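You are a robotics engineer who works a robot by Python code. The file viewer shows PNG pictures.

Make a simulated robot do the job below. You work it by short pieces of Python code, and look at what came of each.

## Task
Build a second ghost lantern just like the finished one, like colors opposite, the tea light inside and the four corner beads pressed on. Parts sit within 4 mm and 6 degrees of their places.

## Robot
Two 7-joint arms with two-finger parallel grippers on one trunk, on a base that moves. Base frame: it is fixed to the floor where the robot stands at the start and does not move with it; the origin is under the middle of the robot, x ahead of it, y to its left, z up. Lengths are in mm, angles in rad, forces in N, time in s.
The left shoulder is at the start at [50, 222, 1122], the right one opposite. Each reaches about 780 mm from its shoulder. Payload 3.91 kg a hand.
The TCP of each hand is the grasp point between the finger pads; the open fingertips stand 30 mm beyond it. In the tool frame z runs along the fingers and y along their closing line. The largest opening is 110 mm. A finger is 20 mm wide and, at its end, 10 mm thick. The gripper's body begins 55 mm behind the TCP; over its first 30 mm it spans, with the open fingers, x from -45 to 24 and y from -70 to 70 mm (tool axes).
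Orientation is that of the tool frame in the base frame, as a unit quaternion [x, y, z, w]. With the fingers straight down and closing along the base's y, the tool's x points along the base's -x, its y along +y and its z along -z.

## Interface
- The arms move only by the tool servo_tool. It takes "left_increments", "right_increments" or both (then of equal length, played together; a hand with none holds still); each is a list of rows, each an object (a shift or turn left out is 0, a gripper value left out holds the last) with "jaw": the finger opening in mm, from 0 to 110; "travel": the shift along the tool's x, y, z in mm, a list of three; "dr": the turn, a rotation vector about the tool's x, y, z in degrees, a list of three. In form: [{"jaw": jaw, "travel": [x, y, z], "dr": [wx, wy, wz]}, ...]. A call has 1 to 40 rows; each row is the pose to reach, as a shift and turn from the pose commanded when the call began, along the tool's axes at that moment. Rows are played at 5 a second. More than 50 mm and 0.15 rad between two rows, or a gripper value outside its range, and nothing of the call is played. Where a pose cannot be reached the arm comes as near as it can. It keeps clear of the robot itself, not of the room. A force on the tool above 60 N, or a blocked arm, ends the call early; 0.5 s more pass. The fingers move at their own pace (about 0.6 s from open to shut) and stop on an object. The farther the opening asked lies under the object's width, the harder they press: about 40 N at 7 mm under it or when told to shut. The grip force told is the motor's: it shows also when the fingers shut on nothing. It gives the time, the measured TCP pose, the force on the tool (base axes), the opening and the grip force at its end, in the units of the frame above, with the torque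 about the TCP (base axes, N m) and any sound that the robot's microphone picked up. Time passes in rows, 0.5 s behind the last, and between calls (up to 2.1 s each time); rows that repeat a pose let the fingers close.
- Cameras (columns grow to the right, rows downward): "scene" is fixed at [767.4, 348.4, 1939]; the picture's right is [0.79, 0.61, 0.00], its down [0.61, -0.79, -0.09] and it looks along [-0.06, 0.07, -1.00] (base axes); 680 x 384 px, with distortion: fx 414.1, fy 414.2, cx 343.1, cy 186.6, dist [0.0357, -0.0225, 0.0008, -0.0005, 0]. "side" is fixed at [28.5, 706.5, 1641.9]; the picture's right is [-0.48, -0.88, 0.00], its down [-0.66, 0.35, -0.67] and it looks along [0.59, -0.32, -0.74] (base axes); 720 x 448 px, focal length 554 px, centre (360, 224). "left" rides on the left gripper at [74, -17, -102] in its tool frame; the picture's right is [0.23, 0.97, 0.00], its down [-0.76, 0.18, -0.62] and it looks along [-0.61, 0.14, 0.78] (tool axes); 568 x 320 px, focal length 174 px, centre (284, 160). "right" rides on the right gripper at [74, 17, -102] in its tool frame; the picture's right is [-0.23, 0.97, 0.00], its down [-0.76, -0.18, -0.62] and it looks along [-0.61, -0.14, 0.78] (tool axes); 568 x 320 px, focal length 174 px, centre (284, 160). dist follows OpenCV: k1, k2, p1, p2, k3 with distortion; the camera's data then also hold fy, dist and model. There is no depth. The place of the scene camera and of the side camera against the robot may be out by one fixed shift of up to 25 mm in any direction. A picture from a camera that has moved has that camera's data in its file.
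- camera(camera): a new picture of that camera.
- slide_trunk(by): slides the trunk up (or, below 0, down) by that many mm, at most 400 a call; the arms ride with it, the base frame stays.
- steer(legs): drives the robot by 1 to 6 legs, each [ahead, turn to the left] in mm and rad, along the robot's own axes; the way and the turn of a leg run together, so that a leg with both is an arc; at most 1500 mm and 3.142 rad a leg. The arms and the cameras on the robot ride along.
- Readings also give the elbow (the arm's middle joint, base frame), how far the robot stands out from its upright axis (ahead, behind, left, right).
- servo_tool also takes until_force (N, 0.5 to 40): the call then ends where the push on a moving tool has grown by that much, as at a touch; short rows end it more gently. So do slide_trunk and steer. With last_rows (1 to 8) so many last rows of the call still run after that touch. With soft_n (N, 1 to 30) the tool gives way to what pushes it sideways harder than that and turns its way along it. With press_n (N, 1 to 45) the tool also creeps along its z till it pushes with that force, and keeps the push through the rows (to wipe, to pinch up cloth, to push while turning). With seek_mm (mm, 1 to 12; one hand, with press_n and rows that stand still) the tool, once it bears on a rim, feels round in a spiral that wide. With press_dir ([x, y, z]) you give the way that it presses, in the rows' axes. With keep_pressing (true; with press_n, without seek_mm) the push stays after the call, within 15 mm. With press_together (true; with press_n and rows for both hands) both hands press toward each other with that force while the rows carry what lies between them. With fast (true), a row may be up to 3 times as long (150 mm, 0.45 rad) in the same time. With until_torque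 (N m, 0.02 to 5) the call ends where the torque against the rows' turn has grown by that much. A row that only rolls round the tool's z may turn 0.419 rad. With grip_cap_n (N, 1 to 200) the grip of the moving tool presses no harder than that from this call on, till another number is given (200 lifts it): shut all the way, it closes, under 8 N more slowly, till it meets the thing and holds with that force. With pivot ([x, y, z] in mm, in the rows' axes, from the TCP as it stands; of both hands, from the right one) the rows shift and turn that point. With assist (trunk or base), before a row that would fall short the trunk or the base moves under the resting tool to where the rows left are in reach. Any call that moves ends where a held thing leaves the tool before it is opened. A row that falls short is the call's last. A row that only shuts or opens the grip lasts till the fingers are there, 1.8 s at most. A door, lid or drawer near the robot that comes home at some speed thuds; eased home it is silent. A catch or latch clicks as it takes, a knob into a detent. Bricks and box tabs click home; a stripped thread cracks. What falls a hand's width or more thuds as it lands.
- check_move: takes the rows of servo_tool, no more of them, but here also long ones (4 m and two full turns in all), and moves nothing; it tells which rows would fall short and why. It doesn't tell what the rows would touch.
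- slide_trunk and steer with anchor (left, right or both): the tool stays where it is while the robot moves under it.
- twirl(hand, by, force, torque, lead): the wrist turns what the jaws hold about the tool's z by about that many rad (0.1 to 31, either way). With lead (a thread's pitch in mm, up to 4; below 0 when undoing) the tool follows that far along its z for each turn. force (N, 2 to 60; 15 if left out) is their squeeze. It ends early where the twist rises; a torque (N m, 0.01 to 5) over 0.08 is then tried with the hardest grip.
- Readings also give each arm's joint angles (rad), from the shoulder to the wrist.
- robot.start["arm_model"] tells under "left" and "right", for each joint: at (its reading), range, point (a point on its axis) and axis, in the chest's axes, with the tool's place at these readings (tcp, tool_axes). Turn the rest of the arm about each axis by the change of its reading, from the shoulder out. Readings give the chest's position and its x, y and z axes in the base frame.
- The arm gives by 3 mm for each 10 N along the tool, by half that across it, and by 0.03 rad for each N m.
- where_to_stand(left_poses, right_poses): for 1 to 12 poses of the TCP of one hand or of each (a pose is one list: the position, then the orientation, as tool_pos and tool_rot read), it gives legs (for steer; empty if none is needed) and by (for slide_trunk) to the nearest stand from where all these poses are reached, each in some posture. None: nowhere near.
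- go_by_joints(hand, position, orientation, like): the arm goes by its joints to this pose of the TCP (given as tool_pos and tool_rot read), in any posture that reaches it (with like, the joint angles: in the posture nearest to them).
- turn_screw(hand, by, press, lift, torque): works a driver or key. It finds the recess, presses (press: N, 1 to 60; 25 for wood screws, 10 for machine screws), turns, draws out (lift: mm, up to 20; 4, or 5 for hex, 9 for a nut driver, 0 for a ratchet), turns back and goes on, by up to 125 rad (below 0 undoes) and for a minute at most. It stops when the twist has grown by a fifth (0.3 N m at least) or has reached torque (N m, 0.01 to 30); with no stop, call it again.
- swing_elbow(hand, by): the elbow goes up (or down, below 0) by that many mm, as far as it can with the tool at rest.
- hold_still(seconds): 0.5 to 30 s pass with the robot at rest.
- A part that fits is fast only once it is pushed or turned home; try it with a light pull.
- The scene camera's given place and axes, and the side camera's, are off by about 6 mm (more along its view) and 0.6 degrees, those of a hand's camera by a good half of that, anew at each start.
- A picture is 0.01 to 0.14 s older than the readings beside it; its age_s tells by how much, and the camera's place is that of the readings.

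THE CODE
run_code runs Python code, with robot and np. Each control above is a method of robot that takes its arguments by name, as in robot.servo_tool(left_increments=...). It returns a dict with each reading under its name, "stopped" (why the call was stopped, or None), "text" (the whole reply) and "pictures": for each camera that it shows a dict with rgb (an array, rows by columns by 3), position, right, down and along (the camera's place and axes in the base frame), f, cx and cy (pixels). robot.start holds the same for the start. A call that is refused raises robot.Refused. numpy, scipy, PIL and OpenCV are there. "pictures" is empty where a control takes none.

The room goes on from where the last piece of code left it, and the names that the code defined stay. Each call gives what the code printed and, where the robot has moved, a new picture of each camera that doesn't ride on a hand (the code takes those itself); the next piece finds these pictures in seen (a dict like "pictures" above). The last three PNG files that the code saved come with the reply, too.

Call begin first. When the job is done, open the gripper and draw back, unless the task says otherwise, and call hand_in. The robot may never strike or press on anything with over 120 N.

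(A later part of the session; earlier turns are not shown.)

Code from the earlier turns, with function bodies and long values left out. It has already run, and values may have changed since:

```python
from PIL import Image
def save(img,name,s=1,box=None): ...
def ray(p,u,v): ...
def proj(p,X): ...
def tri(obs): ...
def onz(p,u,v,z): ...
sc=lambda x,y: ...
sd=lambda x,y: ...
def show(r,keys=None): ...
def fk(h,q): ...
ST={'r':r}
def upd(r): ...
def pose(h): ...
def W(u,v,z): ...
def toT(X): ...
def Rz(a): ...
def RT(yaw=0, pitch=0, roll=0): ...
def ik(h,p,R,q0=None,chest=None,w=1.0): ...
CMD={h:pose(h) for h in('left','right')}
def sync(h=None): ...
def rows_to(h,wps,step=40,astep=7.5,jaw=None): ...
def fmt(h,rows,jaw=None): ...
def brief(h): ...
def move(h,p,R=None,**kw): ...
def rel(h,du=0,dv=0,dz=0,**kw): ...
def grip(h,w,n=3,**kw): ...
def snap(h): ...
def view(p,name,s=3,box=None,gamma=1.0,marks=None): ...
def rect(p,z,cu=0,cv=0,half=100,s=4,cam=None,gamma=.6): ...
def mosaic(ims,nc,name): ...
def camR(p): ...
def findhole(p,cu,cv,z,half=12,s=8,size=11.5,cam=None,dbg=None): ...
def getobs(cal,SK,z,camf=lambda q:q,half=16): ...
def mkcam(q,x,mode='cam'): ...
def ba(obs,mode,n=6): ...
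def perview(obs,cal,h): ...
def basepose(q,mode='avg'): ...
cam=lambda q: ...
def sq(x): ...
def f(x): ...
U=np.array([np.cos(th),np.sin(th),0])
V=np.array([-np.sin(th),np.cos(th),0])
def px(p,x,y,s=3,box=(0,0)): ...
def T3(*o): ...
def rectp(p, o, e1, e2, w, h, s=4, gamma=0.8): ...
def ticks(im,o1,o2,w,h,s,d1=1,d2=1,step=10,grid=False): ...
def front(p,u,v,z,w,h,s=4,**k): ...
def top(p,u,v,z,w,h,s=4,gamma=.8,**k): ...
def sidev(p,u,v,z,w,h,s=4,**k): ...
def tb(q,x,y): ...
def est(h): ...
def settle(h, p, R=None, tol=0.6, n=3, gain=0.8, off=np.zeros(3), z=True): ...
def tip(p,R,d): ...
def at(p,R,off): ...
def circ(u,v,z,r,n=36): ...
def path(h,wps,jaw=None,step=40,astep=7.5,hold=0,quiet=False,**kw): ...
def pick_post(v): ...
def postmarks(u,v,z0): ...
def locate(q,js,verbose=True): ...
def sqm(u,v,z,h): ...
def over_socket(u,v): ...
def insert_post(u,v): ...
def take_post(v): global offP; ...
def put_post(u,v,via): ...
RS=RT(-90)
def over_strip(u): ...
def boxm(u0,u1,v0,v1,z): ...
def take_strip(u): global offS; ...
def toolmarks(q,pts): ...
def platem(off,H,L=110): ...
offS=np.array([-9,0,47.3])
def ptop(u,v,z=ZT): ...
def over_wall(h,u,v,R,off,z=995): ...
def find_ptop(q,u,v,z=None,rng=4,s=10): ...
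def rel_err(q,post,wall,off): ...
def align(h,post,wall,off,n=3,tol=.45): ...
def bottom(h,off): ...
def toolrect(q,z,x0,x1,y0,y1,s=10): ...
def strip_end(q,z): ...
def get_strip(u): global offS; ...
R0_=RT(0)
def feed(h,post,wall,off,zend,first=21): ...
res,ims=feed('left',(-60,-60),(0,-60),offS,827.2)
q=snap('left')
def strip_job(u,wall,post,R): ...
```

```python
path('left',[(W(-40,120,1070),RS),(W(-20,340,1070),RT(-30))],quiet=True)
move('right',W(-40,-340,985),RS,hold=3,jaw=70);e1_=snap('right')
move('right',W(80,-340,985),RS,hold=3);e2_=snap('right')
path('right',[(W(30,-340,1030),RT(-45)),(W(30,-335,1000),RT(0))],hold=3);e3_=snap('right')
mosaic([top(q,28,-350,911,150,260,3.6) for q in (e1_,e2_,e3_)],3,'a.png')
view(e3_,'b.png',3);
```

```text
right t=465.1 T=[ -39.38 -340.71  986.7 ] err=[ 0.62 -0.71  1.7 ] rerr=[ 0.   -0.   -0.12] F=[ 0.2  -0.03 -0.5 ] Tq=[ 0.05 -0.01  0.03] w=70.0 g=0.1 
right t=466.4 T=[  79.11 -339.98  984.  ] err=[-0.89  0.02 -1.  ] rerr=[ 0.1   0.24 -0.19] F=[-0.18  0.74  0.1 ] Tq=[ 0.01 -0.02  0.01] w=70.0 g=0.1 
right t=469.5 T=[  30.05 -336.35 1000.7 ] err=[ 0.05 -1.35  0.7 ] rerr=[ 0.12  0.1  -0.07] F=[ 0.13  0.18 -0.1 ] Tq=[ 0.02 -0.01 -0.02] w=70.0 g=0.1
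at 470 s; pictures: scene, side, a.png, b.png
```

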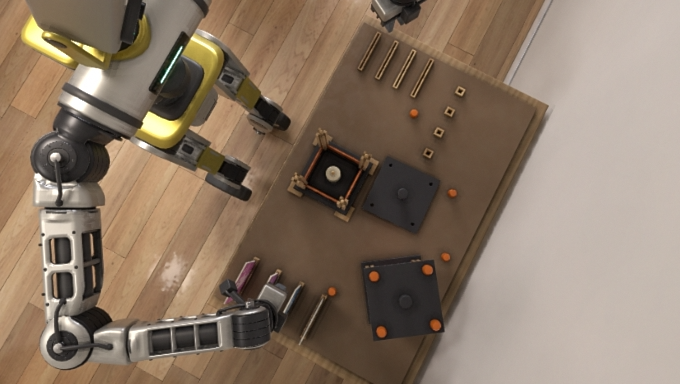

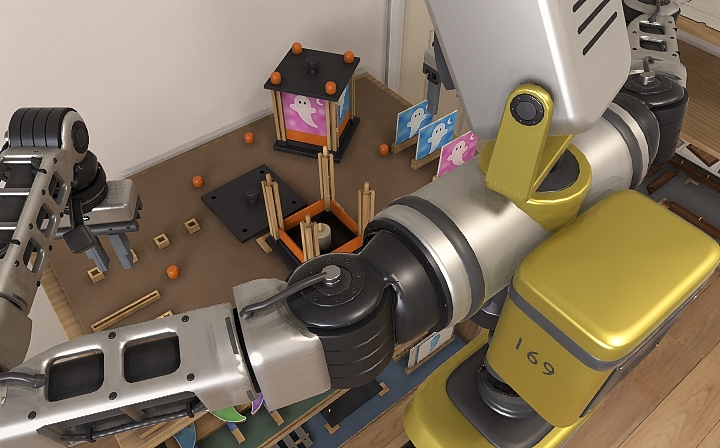

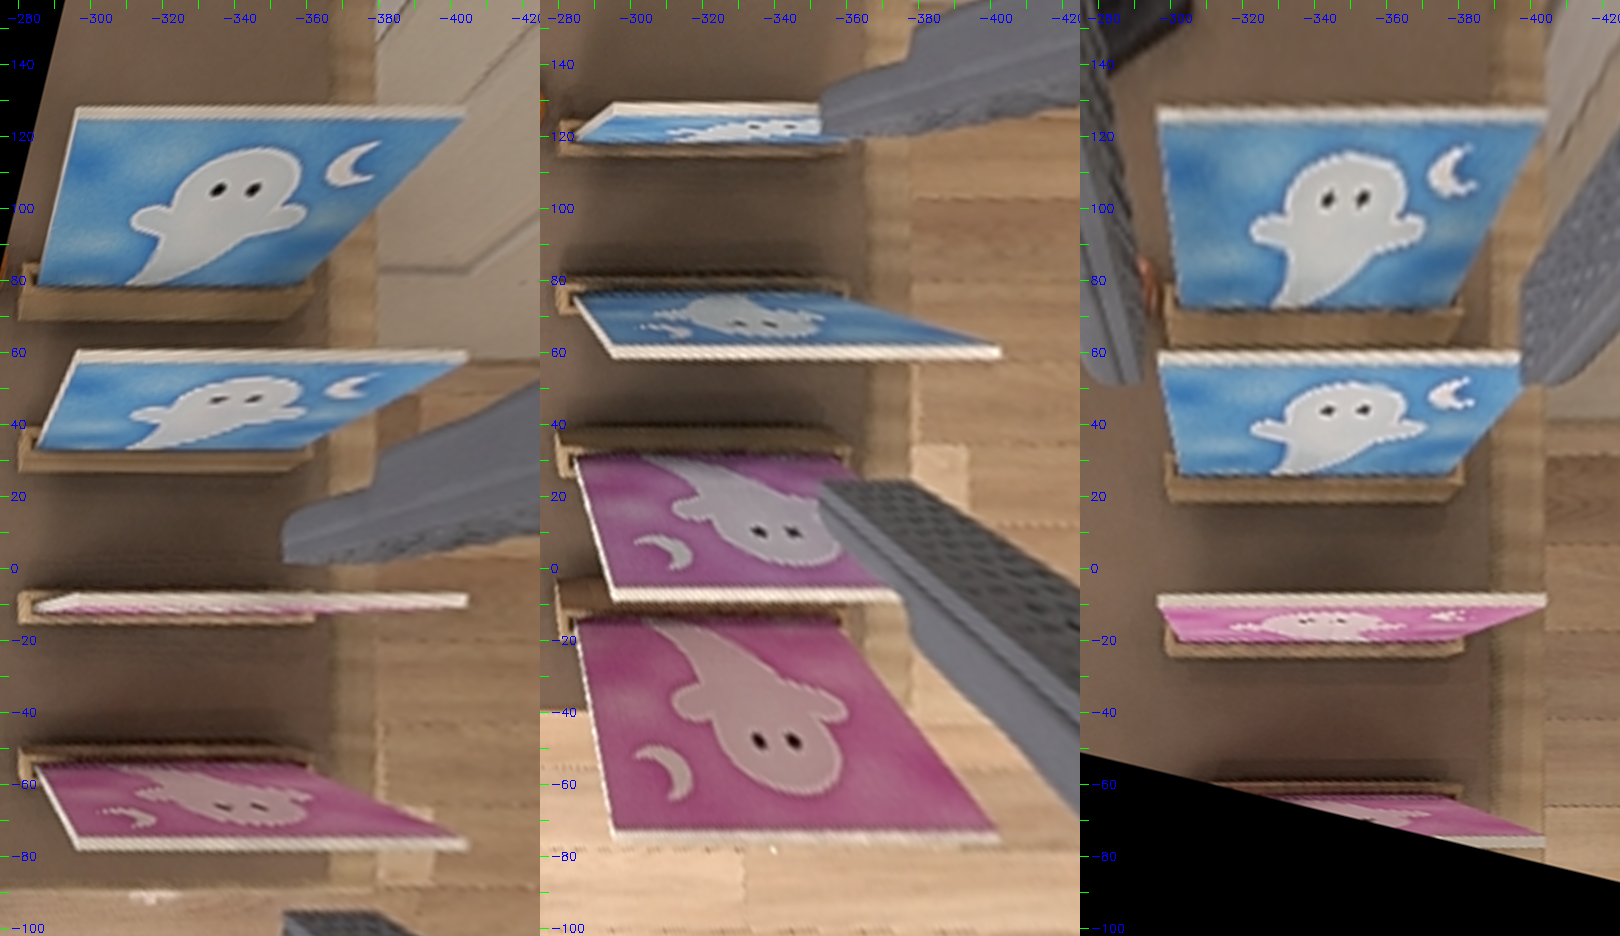

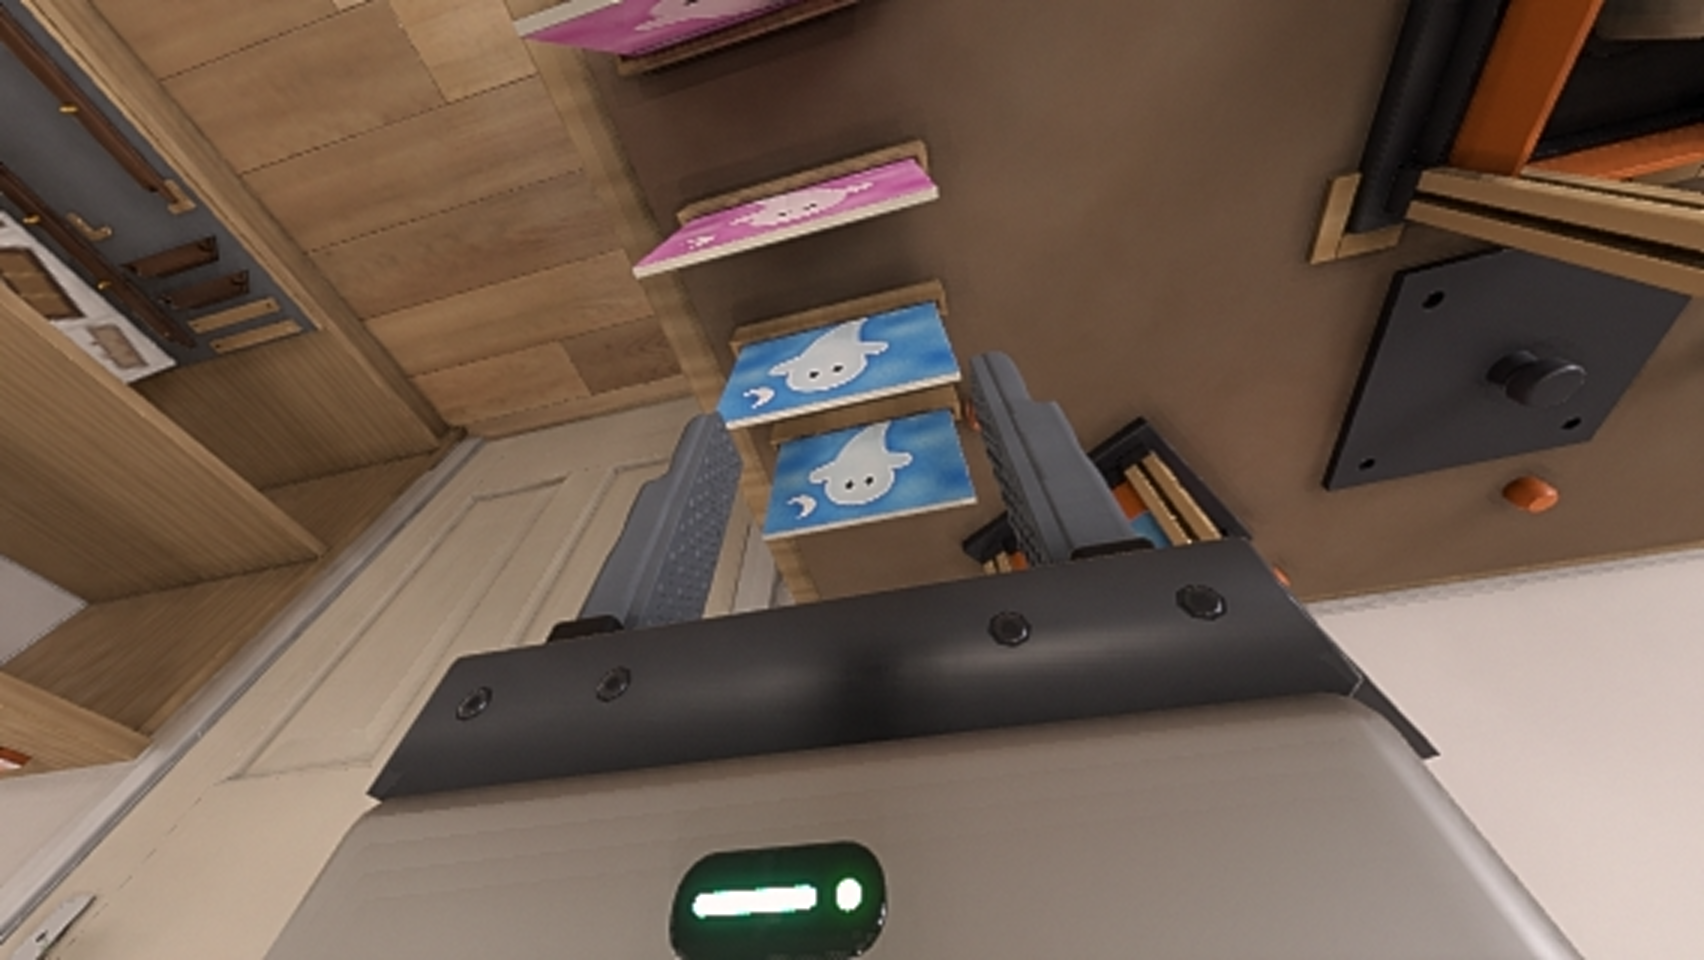

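```python
PVc=-350.3;PUs=[-76.5,-8.5,59.3,127.3]
def get_panel(u):
    global offN
    path('right',[(W(u,PVc,1000),RS),(W(u,PVc,955),RS)],jaw=28,step=30,hold=3)
    q=settle('right',W(u,PVc,955));i0=top(q,u,PVc,910.5,140,40,5)
    r=move('right',W(u,PVc,905),RS,step=5,until_force=3);assert not r['stopped']
    settle('right',W(u,PVc,905))
    grip('right',0,n=5,grip_cap_n=40);assert 1<ST['r']['right_width']<5
    e,Re,qg=est('right');offN=Re.T@(W(u,PVc,801)-e);print(offN);offN[1]=0
    r=rel('right',dz=25,step=3,until_force=5);assert not r['stopped']
    rel('right',dz=105,step=25,hold=1)
    return i0,qg
move('right',W(0,-345,1020),RS,quiet=True)
i0,qg=get_panel(PUs[0])
R180=RT(-180)
path('right',[(W(-60,-300,1130),RS),(W(0,-40,1130),RT(-150))],quiet=True)
q=over_wall('right',0,60,R180,offN)
d,i1=rel_err(q,(60,60),(0,60),offN)
Image.fromarray(i0).save('a.png')
im,xs,ys=toolrect(q,offN[2],35,75,-20,20);mosaic([i1,ticks(im[::-1],55,0,40,40,10)],2,'b.png')
view(q,'c.png',7,(230,10,350,170),marks=np.vstack([toolmarks(q,platem(offN,109.5,108.5)),proj(cam(q),ptop(60,60))]));
```

```text
right t=474.0 T=[ -76.03 -350.89  955.5 ] err=[ 0.47 -0.59  0.5 ] rerr=[ 0.32 -0.03 -0.28] F=[-0.36 -0.35  0.4 ] Tq=[-0.   -0.02 -0.02] w=28.0 g=0.0 
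settled 2 miss [0.03 0.01 1.05]
right t=477.4 T=[ -75.29 -348.88  904.8 ] err=[ 1.21  1.42 -0.2 ] rerr=[ 0.41  0.05 -0.28] F=[ 0.35 -0.36  0.2 ] Tq=[ 0.01 -0.   -0.02] w=28.0 g=0.1 
settled 2 miss [-0.22 -0.15  0.04]
right t=480.4 T=[ -74.76 -350.59  905.9 ] err=[ 1.93 -0.39  1.57] rerr=[ 0.05 -0.41 -0.03] F=[ 2.86 -0.47  0.7 ] Tq=[-0.02 -0.21  0.12] w=2.6 g=40.0 
[  0.94  -2.56 105.03]
right t=482.6 T=[ -76.13 -350.26  929.1 ] err=[ 0.57 -0.06 -0.23] rerr=[ 0.01  0.16 -0.12] F=[-0.13  0.43 -0.6 ] Tq=[-0.02 -0.01  0.  ] w=2.7 g=40.2 
right t=484.0 T=[ -77.13 -350.81 1037.3 ] err=[-0.44 -0.6   2.97] rerr=[ 0.01  0.16 -0.12] F=[ 0.48 -0.18 -0.5 ] Tq=[-0.02  0.01 -0.03] w=2.7 g=39.5 
right t=488.5 T=[  -0.87   59.45 1102.8 ] err=[ 0.08 -0.55  2.77] rerr=[ 0.    0.   -0.07] F=[ 0.43  0.74 -0.5 ] Tq=[ 0.04 -0.01 -0.04] w=2.7 g=40.4 
settled 2 miss [-0.13  0.25  1.  ]
post seen [60.9 59.5] plate [ -0.01  59.86 993.98] needs [ 0.91 -0.36]
at 490 s; pictures: scene, side, a.png, b.png, c.png
```

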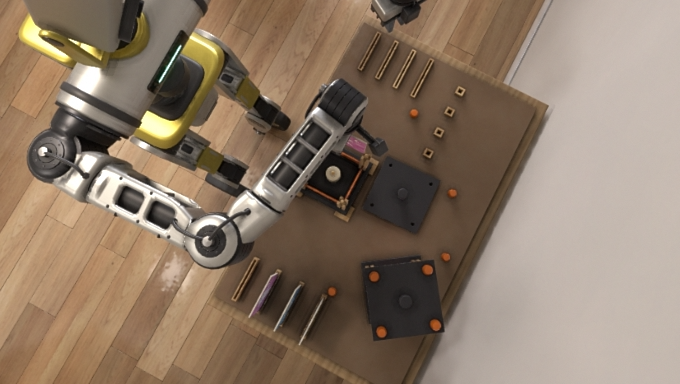

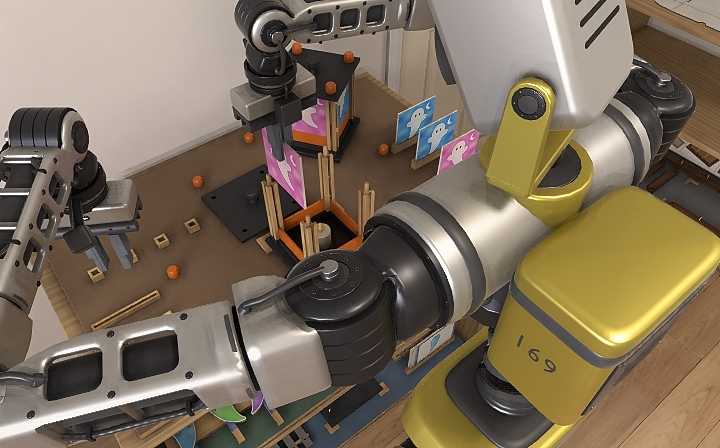

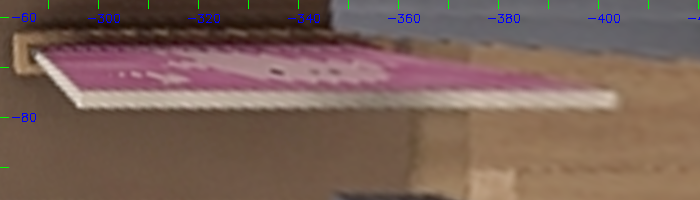

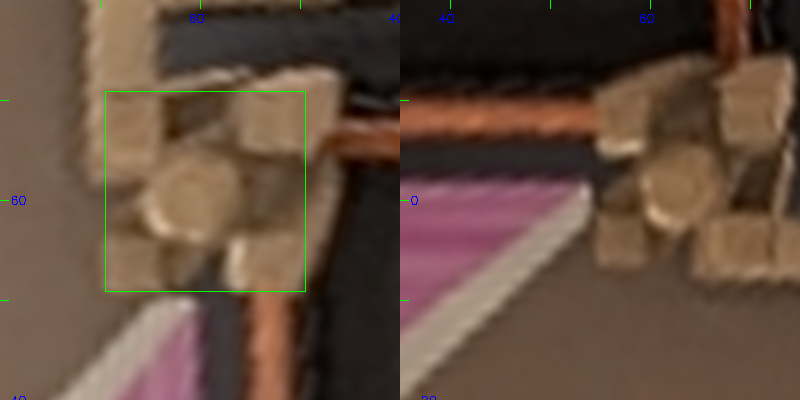

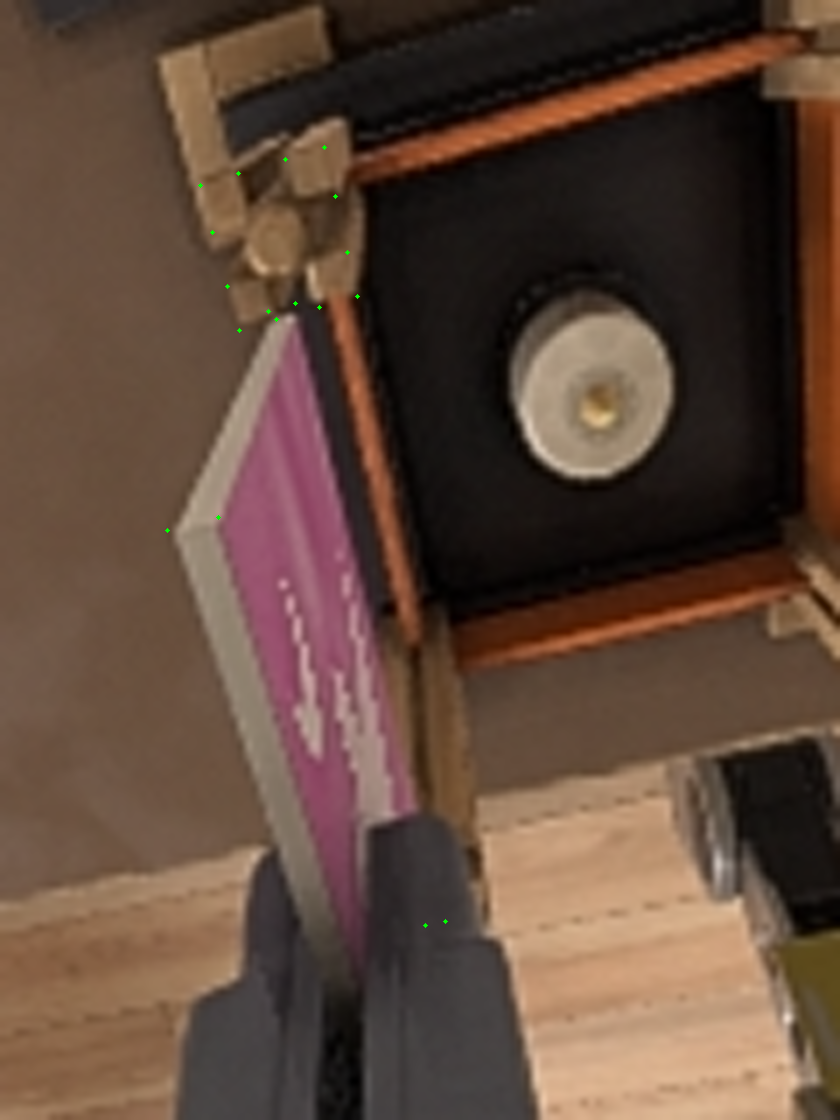

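```python
offN[0]=0.0
res,ims=feed('right',(60,60),(0,60),offN,857.2);print(res)
mosaic(ims,4,'a.png')
if res=='ok':
    grip('right',24,n=4);rel('right',dz=80,step=12,until_force=4)
q=snap('right');view(q,'b.png',5,(160,0,400,190),gamma=.8);
```

```text
post seen [60.9 59.5] plate [ -0.95  59.86 993.99] needs [ 1.85 -0.36]
post seen [60.3 59.2] plate [ -0.05  59.13 994.66] needs [0.35 0.07]
right t=492.5 T=[   0.5    59.73 1078.6 ] err=[ 0.49 -0.27  0.66] rerr=[ 0.01  0.11 -0.07] F=[0.43 0.74 0.  ] Tq=[ 0.01 -0.03  0.01] w=2.7 g=40.3 
post seen [60.8 60. ] plate [  0.34  59.82 973.49] needs [0.46 0.18]
post seen [60.6 60. ] plate [  0.5   59.8  973.75] needs [0.1 0.2]
right t=496.8 T=[   0.     61.03 1054.1 ] err=[-0.37  0.89  0.16] rerr=[ 0.01  0.11 -0.07] F=[ 0.21  0.67 -0.4 ] Tq=[ 0.03  0.   -0.01] w=2.7 g=39.9 
bottom [  0.25  60.58 949.36]
right t=500.6 T=[   0.3    59.77 1005.6 ] err=[-0.07 -0.38  1.66] rerr=[ 0.01  0.11 -0.07] F=[ 0.11  0.08 -0.4 ] Tq=[ 0.01  0.02 -0.01] w=2.7 g=40.6 
bottom [ -0.08  59.71 900.6 ]
right t=503.0 T=[  0.09  60.31 976.5 ] err=[-0.29  0.16  0.96] rerr=[ 0.01  0.11 -0.07] F=[0.1  0.59 0.5 ] Tq=[ 0.03 -0.01  0.01] w=2.7 g=40.0 
bottom [  0.09  60.06 871.54]
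right t=506.2 T=[ -0.24  59.55 961.2 ] err=[-0.62 -0.59  0.  ] rerr=[ 0.    0.   -0.07] F=[0.43 0.13 0.2 ] Tq=[-0.   -0.03 -0.03] w=2.7 g=39.5 stopped in row 13 (right hand): the force on the tool changed by as much as was asked; the commanded pose now lies on the row's line, as far along as the tool got
bottom [ -0.28  59.98 856.36]
ok
right t=507.4 T=[ -0.14  59.53 961.1 ] err=[-0.52 -0.61 -0.1 ] rerr=[ 0.    0.   -0.07] F=[-0.21  0.54 -0.8 ] Tq=[0.01 0.02 0.02] w=23.7 g=0.0 
right t=511.1 T=[   0.55   58.2  1040.6 ] err=[ 0.17 -1.94 -0.6 ] rerr=[-0.01 -0.11 -0.07] F=[-0.28  0.15  0.1 ] Tq=[-0.01  0.01  0.02] w=23.7 g=0.0
at 511 s; pictures: scene, side, a.png, b.png
```

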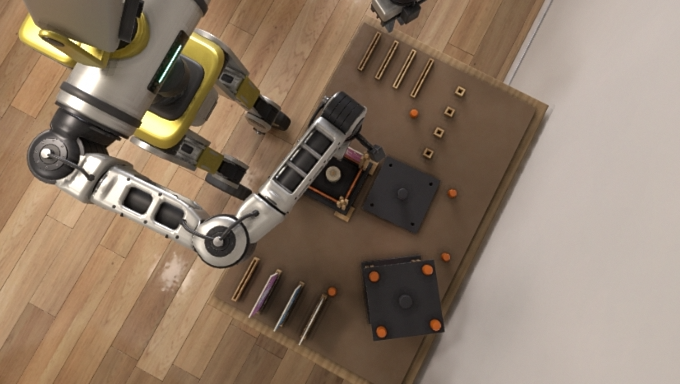

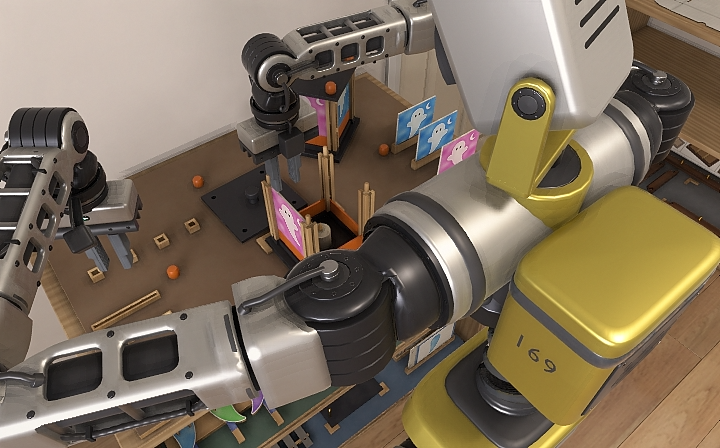

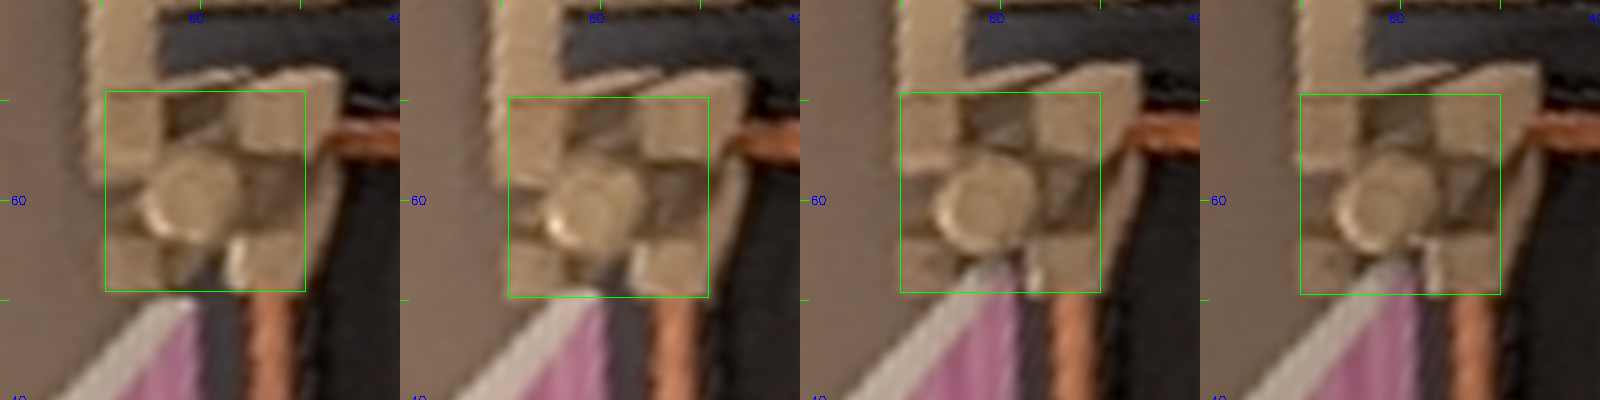

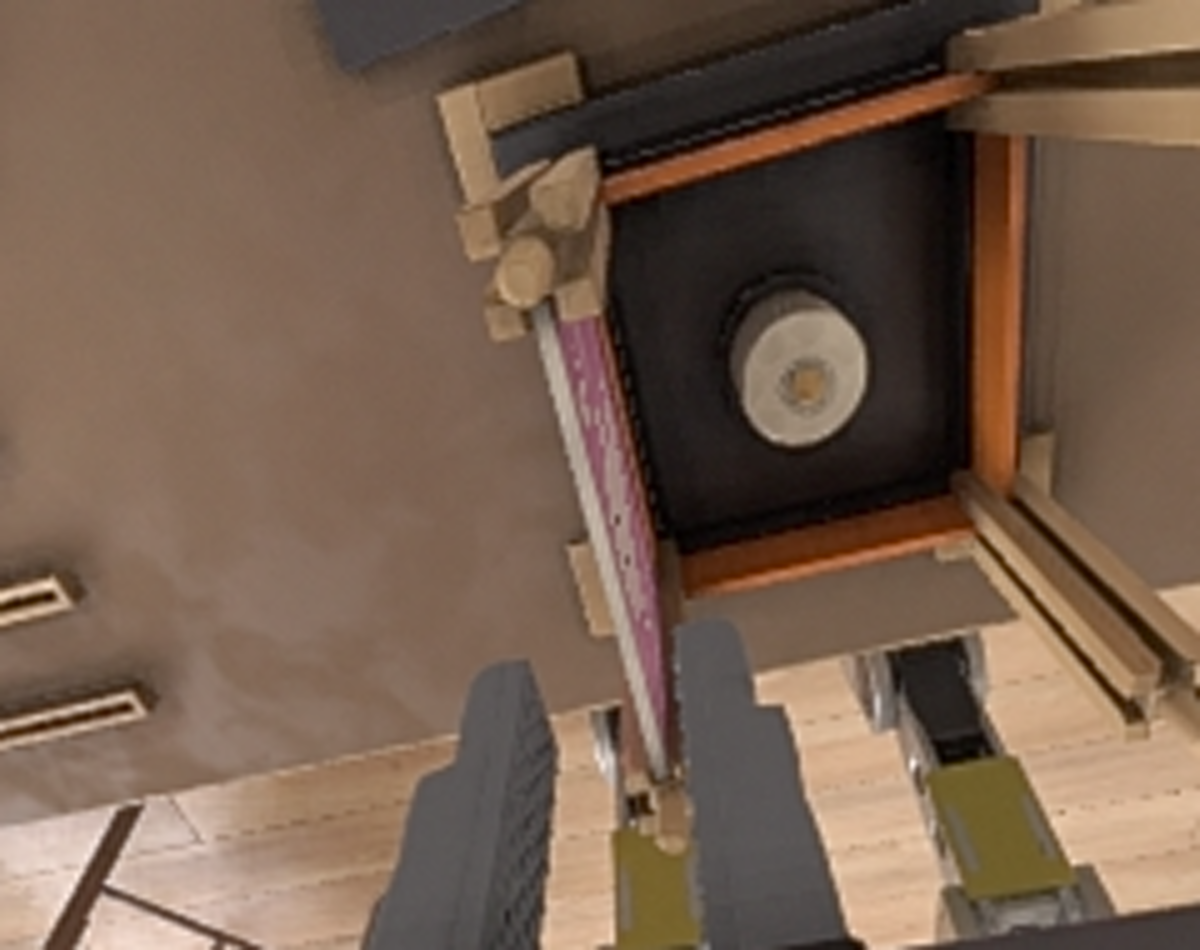

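```python
def panel_to(u,wall,post,yaw):
    path('right',[(W(0,-100,1070),RT(-120 if yaw_now()<-120 else -60)),(W(u,-330,1040),RS)],quiet=True)
    i0,qg=get_panel(u)
    R=RT(yaw)
    path('right',[(W(u,-300,1130),RS),(W(wall[0],wall[1]-70,1130),RT((yaw-90)/2)),(W(wall[0],wall[1]-20,1130),R)],quiet=True)
    q=over_wall('right',*wall,R,offN)
    d,i1=rel_err(q,post,wall,offN)
    im,xs,ys=toolrect(q,offN[2],35,75,-20,20);mosaic([i1,ticks(im[::-1],55,0,40,40,10)],2,'b.png')
    view(q,'c.png',7,(230,10,350,170),marks=np.vstack([toolmarks(q,platem(offN,109.5,108.5)),proj(cam(q),ptop(*post))]))
def yaw_now(h='right'):
    x=-CMD[h][1][:,0];a=np.degrees(np.arctan2(x@V,x@U));return a-360 if a>70 else a
def panel_in(wall,post):
    res,ims=feed('right',post,wall,offN,856.8);print(res)
    mosaic(ims,4,'a.png')
    if res=='ok':
        grip('right',24,n=4);rel('right',dz=80,step=12,until_force=4)
    q=snap('right');view(q,'b.png',5,(160,0,400,190),gamma=.8)
print(yaw_now())
panel_to(PUs[1],(0,-60),(-60,-60),0)
```

```text
-180.0
right t=516.0 T=[  -7.98 -349.44  953.6 ] err=[ 0.52  0.86 -1.4 ] rerr=[ 0.    0.   -0.03] F=[ 0.66 -0.31  0.8 ] Tq=[-0.   -0.01 -0.02] w=27.5 g=0.1 
settled 2 miss [ 0.61  1.19 -0.36]
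right t=520.1 T=[  -9.  -351.3  904.2] err=[-0.5 -1.  -0.8] rerr=[ 0.16 -0.01  0.13] F=[-0.58  0.2  -0.5 ] Tq=[-0.04 -0.01 -0.01] w=27.5 g=0.1 
settled 2 miss [-0.02  0.57 -0.39]
right t=523.0 T=[  -7.57 -350.01  905.5 ] err=[ 1.45  0.74 -0.89] rerr=[-0.05 -0.65  0.04] F=[ 2.27 -1.59 -0.6 ] Tq=[-0.   -0.26  0.04] w=2.8 g=39.6 
[ -0.23  -2.31 105.21]
right t=525.2 T=[  -9.48 -349.29  931.2 ] err=[-0.46  1.46 -0.19] rerr=[-0.07  0.09 -0.12] F=[ 0.05  0.3  -0.2 ] Tq=[ 0.03 -0.01 -0.05] w=2.8 g=39.8 
right t=526.6 T=[  -8.31 -351.41 1034.4 ] err=[ 0.71 -0.66 -1.99] rerr=[ 0.07 -0.09 -0.12] F=[-0.08  0.72  0.1 ] Tq=[ 0.01 -0.02 -0.02] w=2.8 g=40.2 
right t=531.1 T=[  -0.76  -59.75 1098.1 ] err=[-0.53  0.25 -2.11] rerr=[ 0.22 -0.13  0.15] F=[-0.21  0.54  0.  ] Tq=[-0.02 -0.02  0.02] w=2.8 g=40.3 
settled 1 miss [ 0.15  0.29 -1.47]
post seen [-60.2 -61.1] plate [ -0.28 -60.32 996.48] needs [ 0.08 -0.78]
at 532 s; pictures: scene, side, b.png, c.png
```

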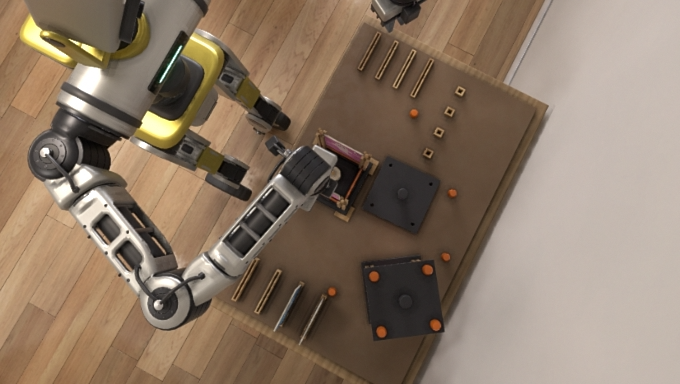

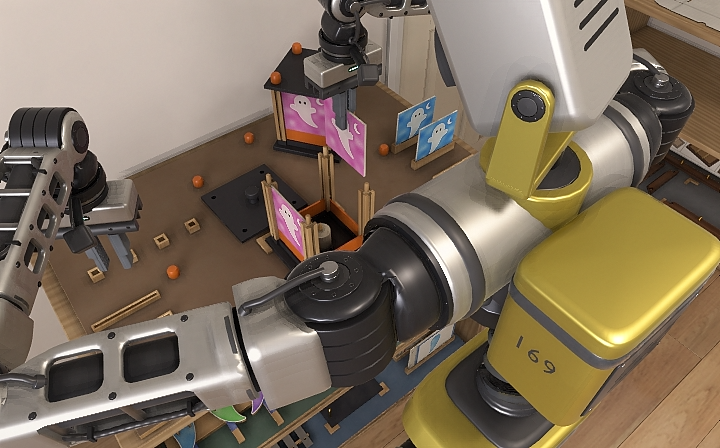

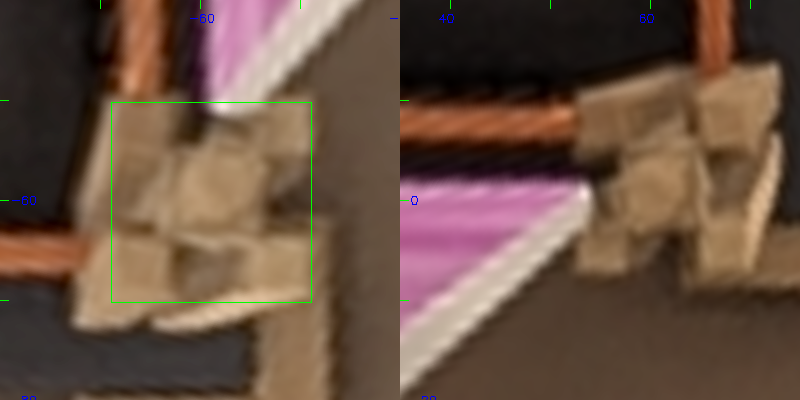

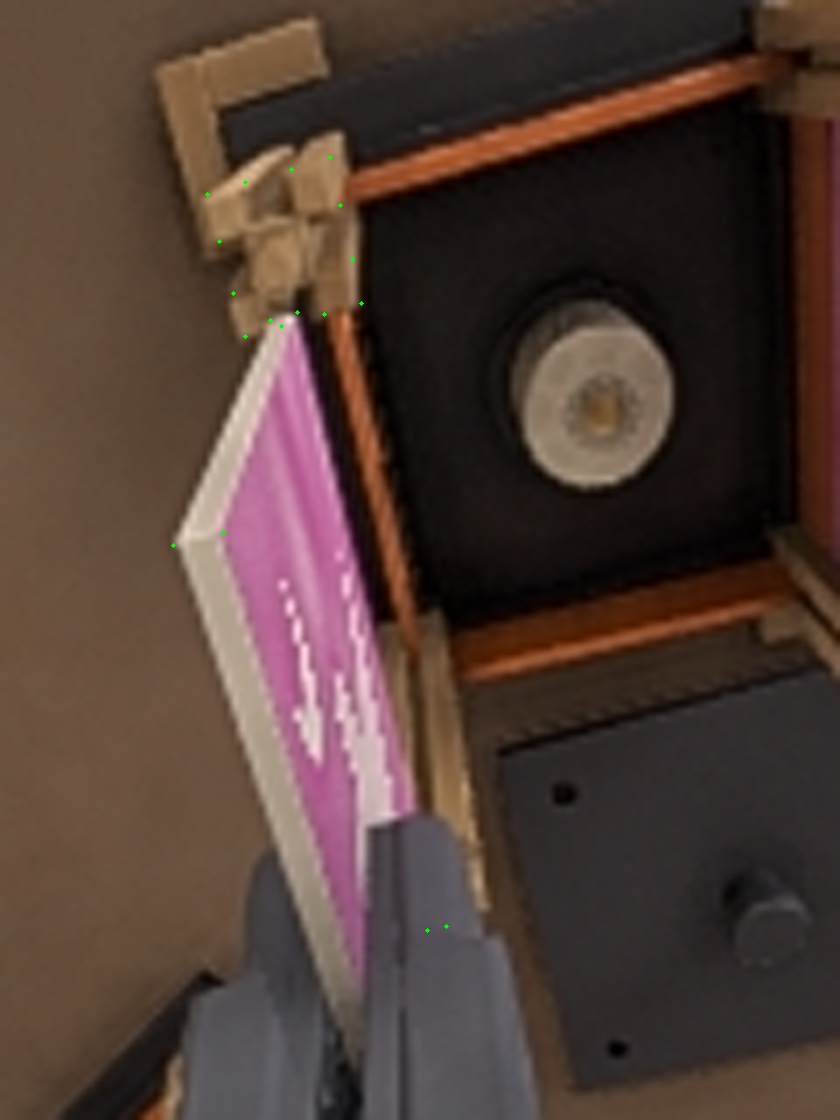

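```python
offN[0]=0.0
panel_in((0,-60),(-60,-60))
import shutil;shutil.copy('b.png','a.png')
if ST['r']['right_width']>15:
    PUs[2]-=.6;PUs[3]-=.6
    panel_to(PUs[2],(60,0),(60,-60),-270)
```

```text
post seen [-60.2 -61.1] plate [ -0.51 -60.32 996.48] needs [ 0.31 -0.78]
post seen [-59.5 -60.8] plate [  0.87 -61.06 996.36] needs [-0.37  0.26]
right t=534.1 T=[   1.12  -61.89 1079.6 ] err=[ 1.9  -0.79 -1.12] rerr=[ 0.1  -0.12 -0.07] F=[-1.1   0.08 -0.4 ] Tq=[-0.01  0.03  0.02] w=2.8 g=39.9 
post seen [-59.1 -61. ] plate [  0.28 -61.64 974.78] needs [0.62 0.64]
post seen [-59.5 -60.3] plate [  0.47 -59.71 975.5 ] needs [ 0.03 -0.59]
post seen [-60.3 -60.7] plate [  0.1  -60.9  975.61] needs [-0.4  0.2]
right t=539.2 T=[  -0.64  -62.11 1055.7 ] err=[-0.38 -1.06 -1.02] rerr=[ 0.1  -0.12 -0.07] F=[ 0.69 -0.11  0.6 ] Tq=[ 0.02 -0.   -0.03] w=2.8 g=40.2 
bottom [  0.25 -61.05 950.23]
right t=543.0 T=[   0.05  -59.79 1005.4 ] err=[ 0.31  1.26 -1.32] rerr=[ 0.1  -0.12  0.04] F=[-0.67 -0.4   0.1 ] Tq=[ 0.    0.01 -0.01] w=2.8 g=39.8 
bottom [  0.4  -59.43 900.39]
right t=545.5 T=[ -0.64 -60.89 976.2 ] err=[-0.38  0.16 -1.93] rerr=[ 0.1  -0.12 -0.07] F=[ 0.48 -0.18  0.1 ] Tq=[-0.01 -0.02  0.01] w=2.8 g=40.6 
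bottom [ -0.07 -60.42 871.06]
right t=548.9 T=[  1.22 -60.69 961.9 ] err=[1.47 0.36 0.  ] rerr=[ 0.1  -0.12  0.04] F=[ 0.68 -0.82  0.4 ] Tq=[-0.02  0.01 -0.01] w=2.8 g=40.4 stopped in row 14 (right hand): the force on the tool changed by as much as was asked; the commanded pose now lies on the row's line, as far along as the tool got
bottom [  1.7  -60.48 856.39]
ok
right t=550.0 T=[  0.81 -61.94 960.8 ] err=[ 1.07 -0.89 -1.1 ] rerr=[ 0.1  -0.12  0.04] F=[ 0.69 -0.11 -0.9 ] Tq=[-0.02 -0.01  0.01] w=23.9 g=0.0 
right t=553.7 T=[  -0.59  -60.59 1040.2 ] err=[-0.33  0.46 -1.7 ] rerr=[ 0.1  -0.12 -0.07] F=[-1.18  0.2   0.2 ] Tq=[-0.03 -0.04 -0.01] w=23.9 g=0.0 
right t=558.6 T=[  59.14 -348.65  952.5 ] err=[ 0.44  1.65 -2.5 ] rerr=[ 0.01  0.16 -0.12] F=[ 0.38 -0.77  0.6 ] Tq=[ 0.    0.03 -0.01] w=27.4 g=0.1 
settled 2 miss [-0.86  1.26  1.17]
right t=562.9 T=[  58.55 -350.98  903.9 ] err=[-0.15 -0.68 -1.1 ] rerr=[ 0.01  0.16 -0.12] F=[0.48 0.43 0.  ] Tq=[ 0.01 -0.   -0.01] w=27.4 g=0.2 
settled 0 miss [0.03 0.34 1.02]
right t=564.3 T=[  61.51 -350.86  903.8 ] err=[ 2.81 -0.56 -1.2 ] rerr=[ 0.03 -0.57  0.04] F=[3.99 0.25 0.9 ] Tq=[-0.02 -0.31  0.05] w=2.7 g=39.8 
[  0.06  -4.05 102.99]
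right t=566.5 T=[  58.14 -351.02  929.7 ] err=[-0.56 -0.72 -0.3 ] rerr=[ 0.26  0.22 -0.19] F=[-0.11 -0.08 -0.4 ] Tq=[ 0.01 -0.    0.  ] w=2.7 g=39.8 
right t=567.9 T=[  58.42 -350.56 1033.3 ] err=[-0.28 -0.26 -1.7 ] rerr=[ 0.26  0.22 -0.19] F=[ 0.69 -0.11  0.3 ] Tq=[0.02 0.03 0.03] w=2.7 g=39.8 
right t=574.9 T=[  60.31   -2.22 1097.3 ] err=[ 0.31 -2.29 -0.69] rerr=[-0.06  0.25  0.2 ] F=[-0.59  0.1   1.1 ] Tq=[ 0.01 -0.01  0.  ] w=2.7 g=40.5 
settled 2 miss [-0.23 -0.07 -0.57]
post seen [ 61.1 -59.5] plate [ 60.     0.22 995.71] needs [1.1  0.28]
at 577 s; pictures: scene, side, a.png, b.png, c.png
```

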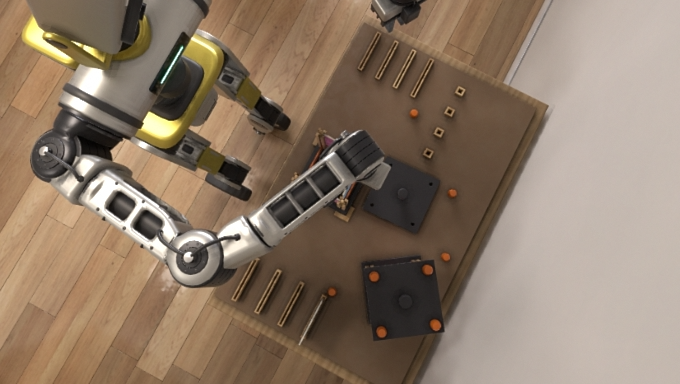

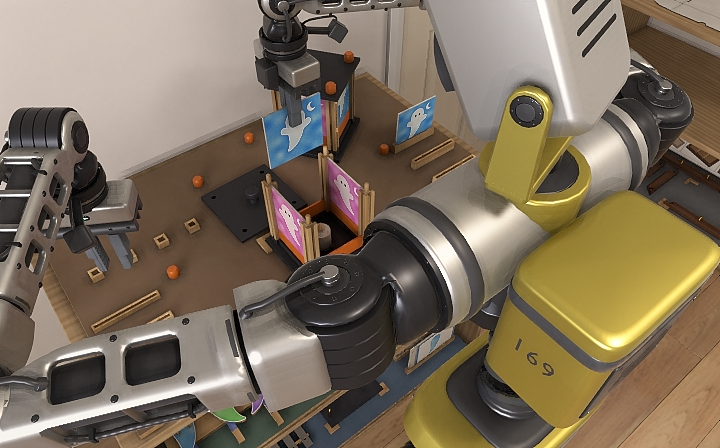

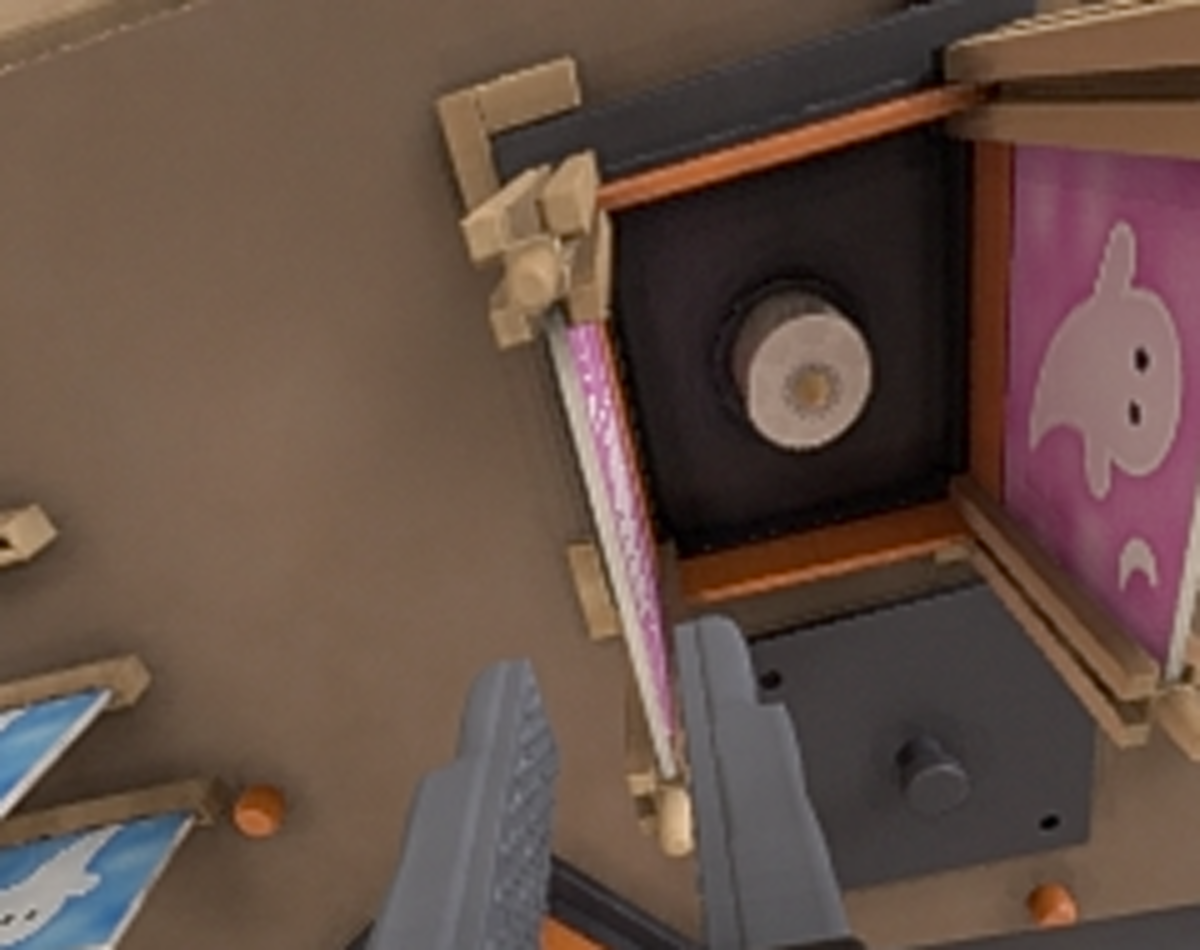

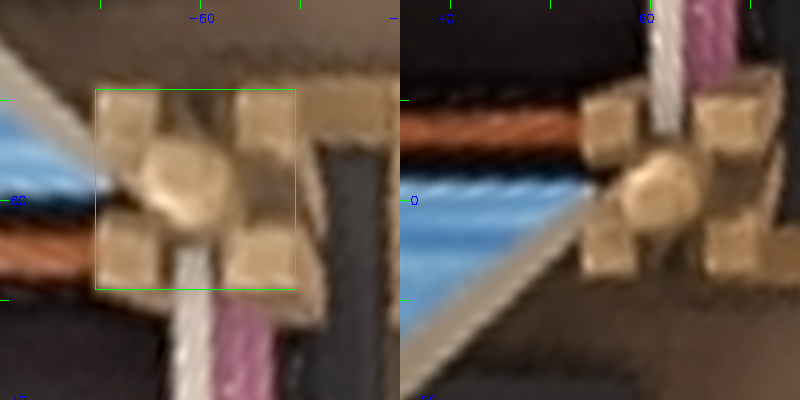

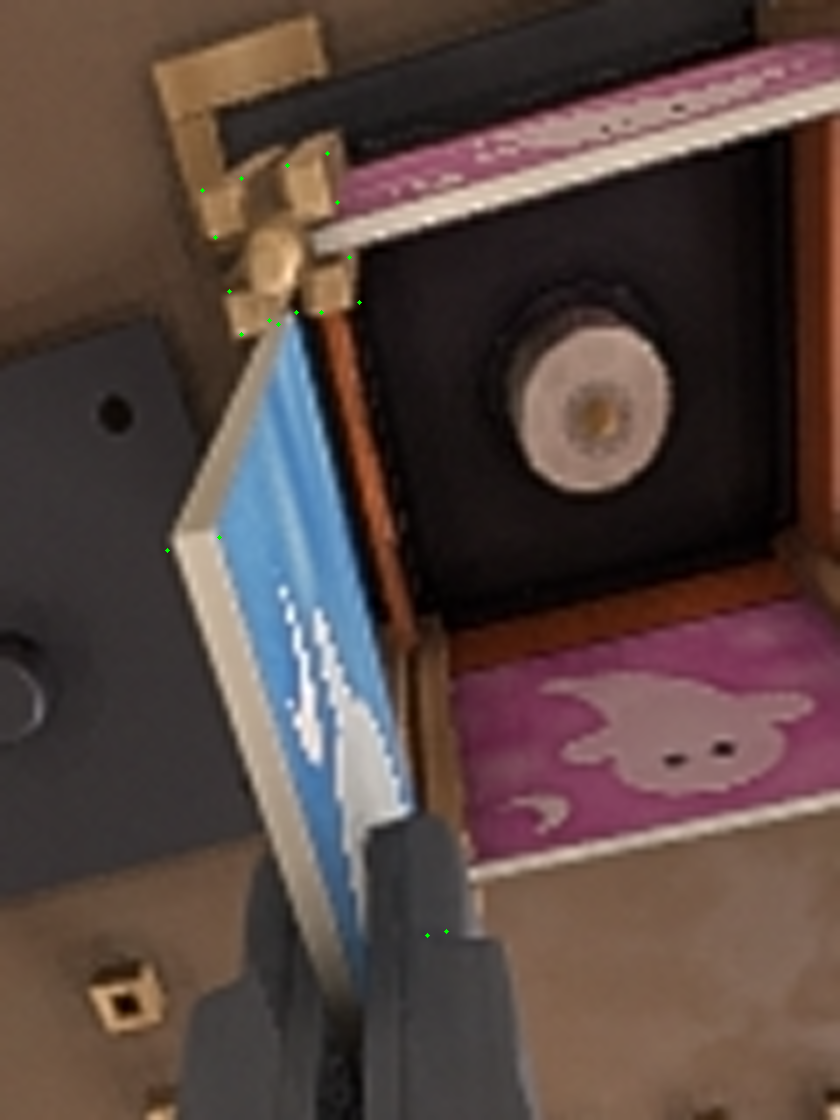

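```python
offN[0]=0.35;offN[2]=103.8
panel_in((60,0),(60,-60))
shutil.copy('b.png','a.png')
if ST['r']['right_width']>15:
    PUs[3]=128.8
    move('right',W(30,-40,1070),RT(-190),quiet=True)
    panel_to(PUs[3],(-60,0),(-60,60),-90)
```

```text
post seen [ 61.1 -59.4] plate [ 59.99  -0.06 994.9 ] needs [1.11 0.66]
post seen [ 61.  -59.8] plate [ 60.93   0.12 994.79] needs [0.07 0.08]
right t=579.1 T=[  60.68    2.48 1076.4 ] err=[ 0.75  1.05 -1.84] rerr=[-0.06  0.25  0.2 ] F=[-0.08  0.11  0.1 ] Tq=[ 0.02 -0.   -0.05] w=2.7 g=40.2 
post seen [ 61.7 -59.7] plate [ 60.58   1.21 973.07] needs [ 1.12 -0.91]
post seen [ 60.9 -59.7] plate [ 61.53   0.56 972.64] needs [-0.63 -0.26]
post seen [ 60.9 -59.6] plate [ 60.6    0.2  972.63] needs [0.3 0.2]
right t=584.0 T=[  59.93   -0.24 1053.3 ] err=[-0.39 -0.73 -0.94] rerr=[-0.24  0.1   0.2 ] F=[ 0.56 -0.29 -0.2 ] Tq=[-0.01  0.   -0.01] w=2.7 g=39.9 
bottom [ 60.57  -0.83 949.56]
right t=587.9 T=[  61.48   -0.69 1002.7 ] err=[ 1.15 -1.19 -1.54] rerr=[-0.06  0.25  0.2 ] F=[ 0.9  -0.05 -0.7 ] Tq=[-0.03  0.    0.01] w=2.7 g=40.3 
bottom [ 60.74  -0.69 898.73]
right t=590.1 T=[ 59.88   1.29 976.4 ] err=[-0.44  0.8  -0.91] rerr=[-0.24  0.1   0.2 ] F=[ 1.27  0.3  -0.5 ] Tq=[ 0.02 -0.02  0.01] w=2.7 g=39.8 
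bottom [ 60.54   0.13 872.94]
right t=593.5 T=[ 59.8    0.19 958.6 ] err=[-0.53 -0.31  0.  ] rerr=[-0.24  0.1   0.2 ] F=[-0.34 -0.25  1.4 ] Tq=[0.01 0.01 0.01] w=2.7 g=39.5 stopped in row 15 (right hand): the force on the tool changed by as much as was asked; the commanded pose now lies on the row's line, as far along as the tool got
bottom [ 59.59  -0.06 855.12]
ok
right t=594.8 T=[ 59.8    0.19 958.6 ] err=[-0.53 -0.31  0.  ] rerr=[-0.24  0.1   0.2 ] F=[-0.71  0.62  0.  ] Tq=[-0.01  0.02  0.  ] w=23.3 g=0.1 
right t=598.4 T=[  60.3   -0.5 1039.5] err=[-0.03 -1.    0.9 ] rerr=[-0.15  0.17  0.2 ] F=[-0.74  0.43 -0.2 ] Tq=[-0.02 -0.01  0.02] w=23.3 g=0.0 
right t=606.4 T=[ 127.09 -350.83  955.4 ] err=[-1.71 -0.53  0.4 ] rerr=[ 0.25  0.06 -0.03] F=[ 0.05  0.3  -0.7 ] Tq=[ 0.    0.01 -0.02] w=27.7 g=0.1 
settled 2 miss [-1.16  0.57  0.44]
right t=610.3 T=[ 128.98 -351.65  904.1 ] err=[ 0.18 -1.35 -0.9 ] rerr=[ 0.24 -0.1  -0.03] F=[-0.02  0.51  0.  ] Tq=[-0.01  0.02  0.02] w=27.7 g=0.1 
settled 1 miss [-0.43  0.15 -0.84]
right t=612.3 T=[ 129.6  -350.34  905.8 ] err=[ 1.44 -0.92  0.26] rerr=[ 0.06 -0.25  0.13] F=[ 2.48 -0.31  0.1 ] Tq=[ 0.01 -0.23  0.  ] w=2.7 g=39.9 
[  0.13  -1.32 105.21]
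right t=614.4 T=[ 128.93 -348.91  931.5 ] err=[0.76 0.51 0.96] rerr=[0.19 0.31 0.13] F=[-0.44  0.38 -0.3 ] Tq=[-0.   -0.01 -0.02] w=2.7 g=39.5 
right t=615.9 T=[ 127.94 -350.57 1036.8 ] err=[-0.22 -1.15  1.26] rerr=[0.1  0.24 0.13] F=[ 0.44 -0.38  0.1 ] Tq=[ 0.03 -0.01  0.  ] w=2.7 g=40.5 
right t=620.0 T=[ -62.33    0.77 1098.5 ] err=[-2.33  0.9  -1.71] rerr=[-0.07  0.09 -0.03] F=[ 0.74 -0.43 -0.5 ] Tq=[ 0.04  0.   -0.01] w=2.7 g=40.3 
settled 2 miss [ 0.65 -0.78 -0.83]
post seen [-57.8  59.5] plate [-60.46   0.89 995.69] needs [ 2.66 -1.39]
at 622 s; pictures: scene, side, a.png, b.png, c.png
```

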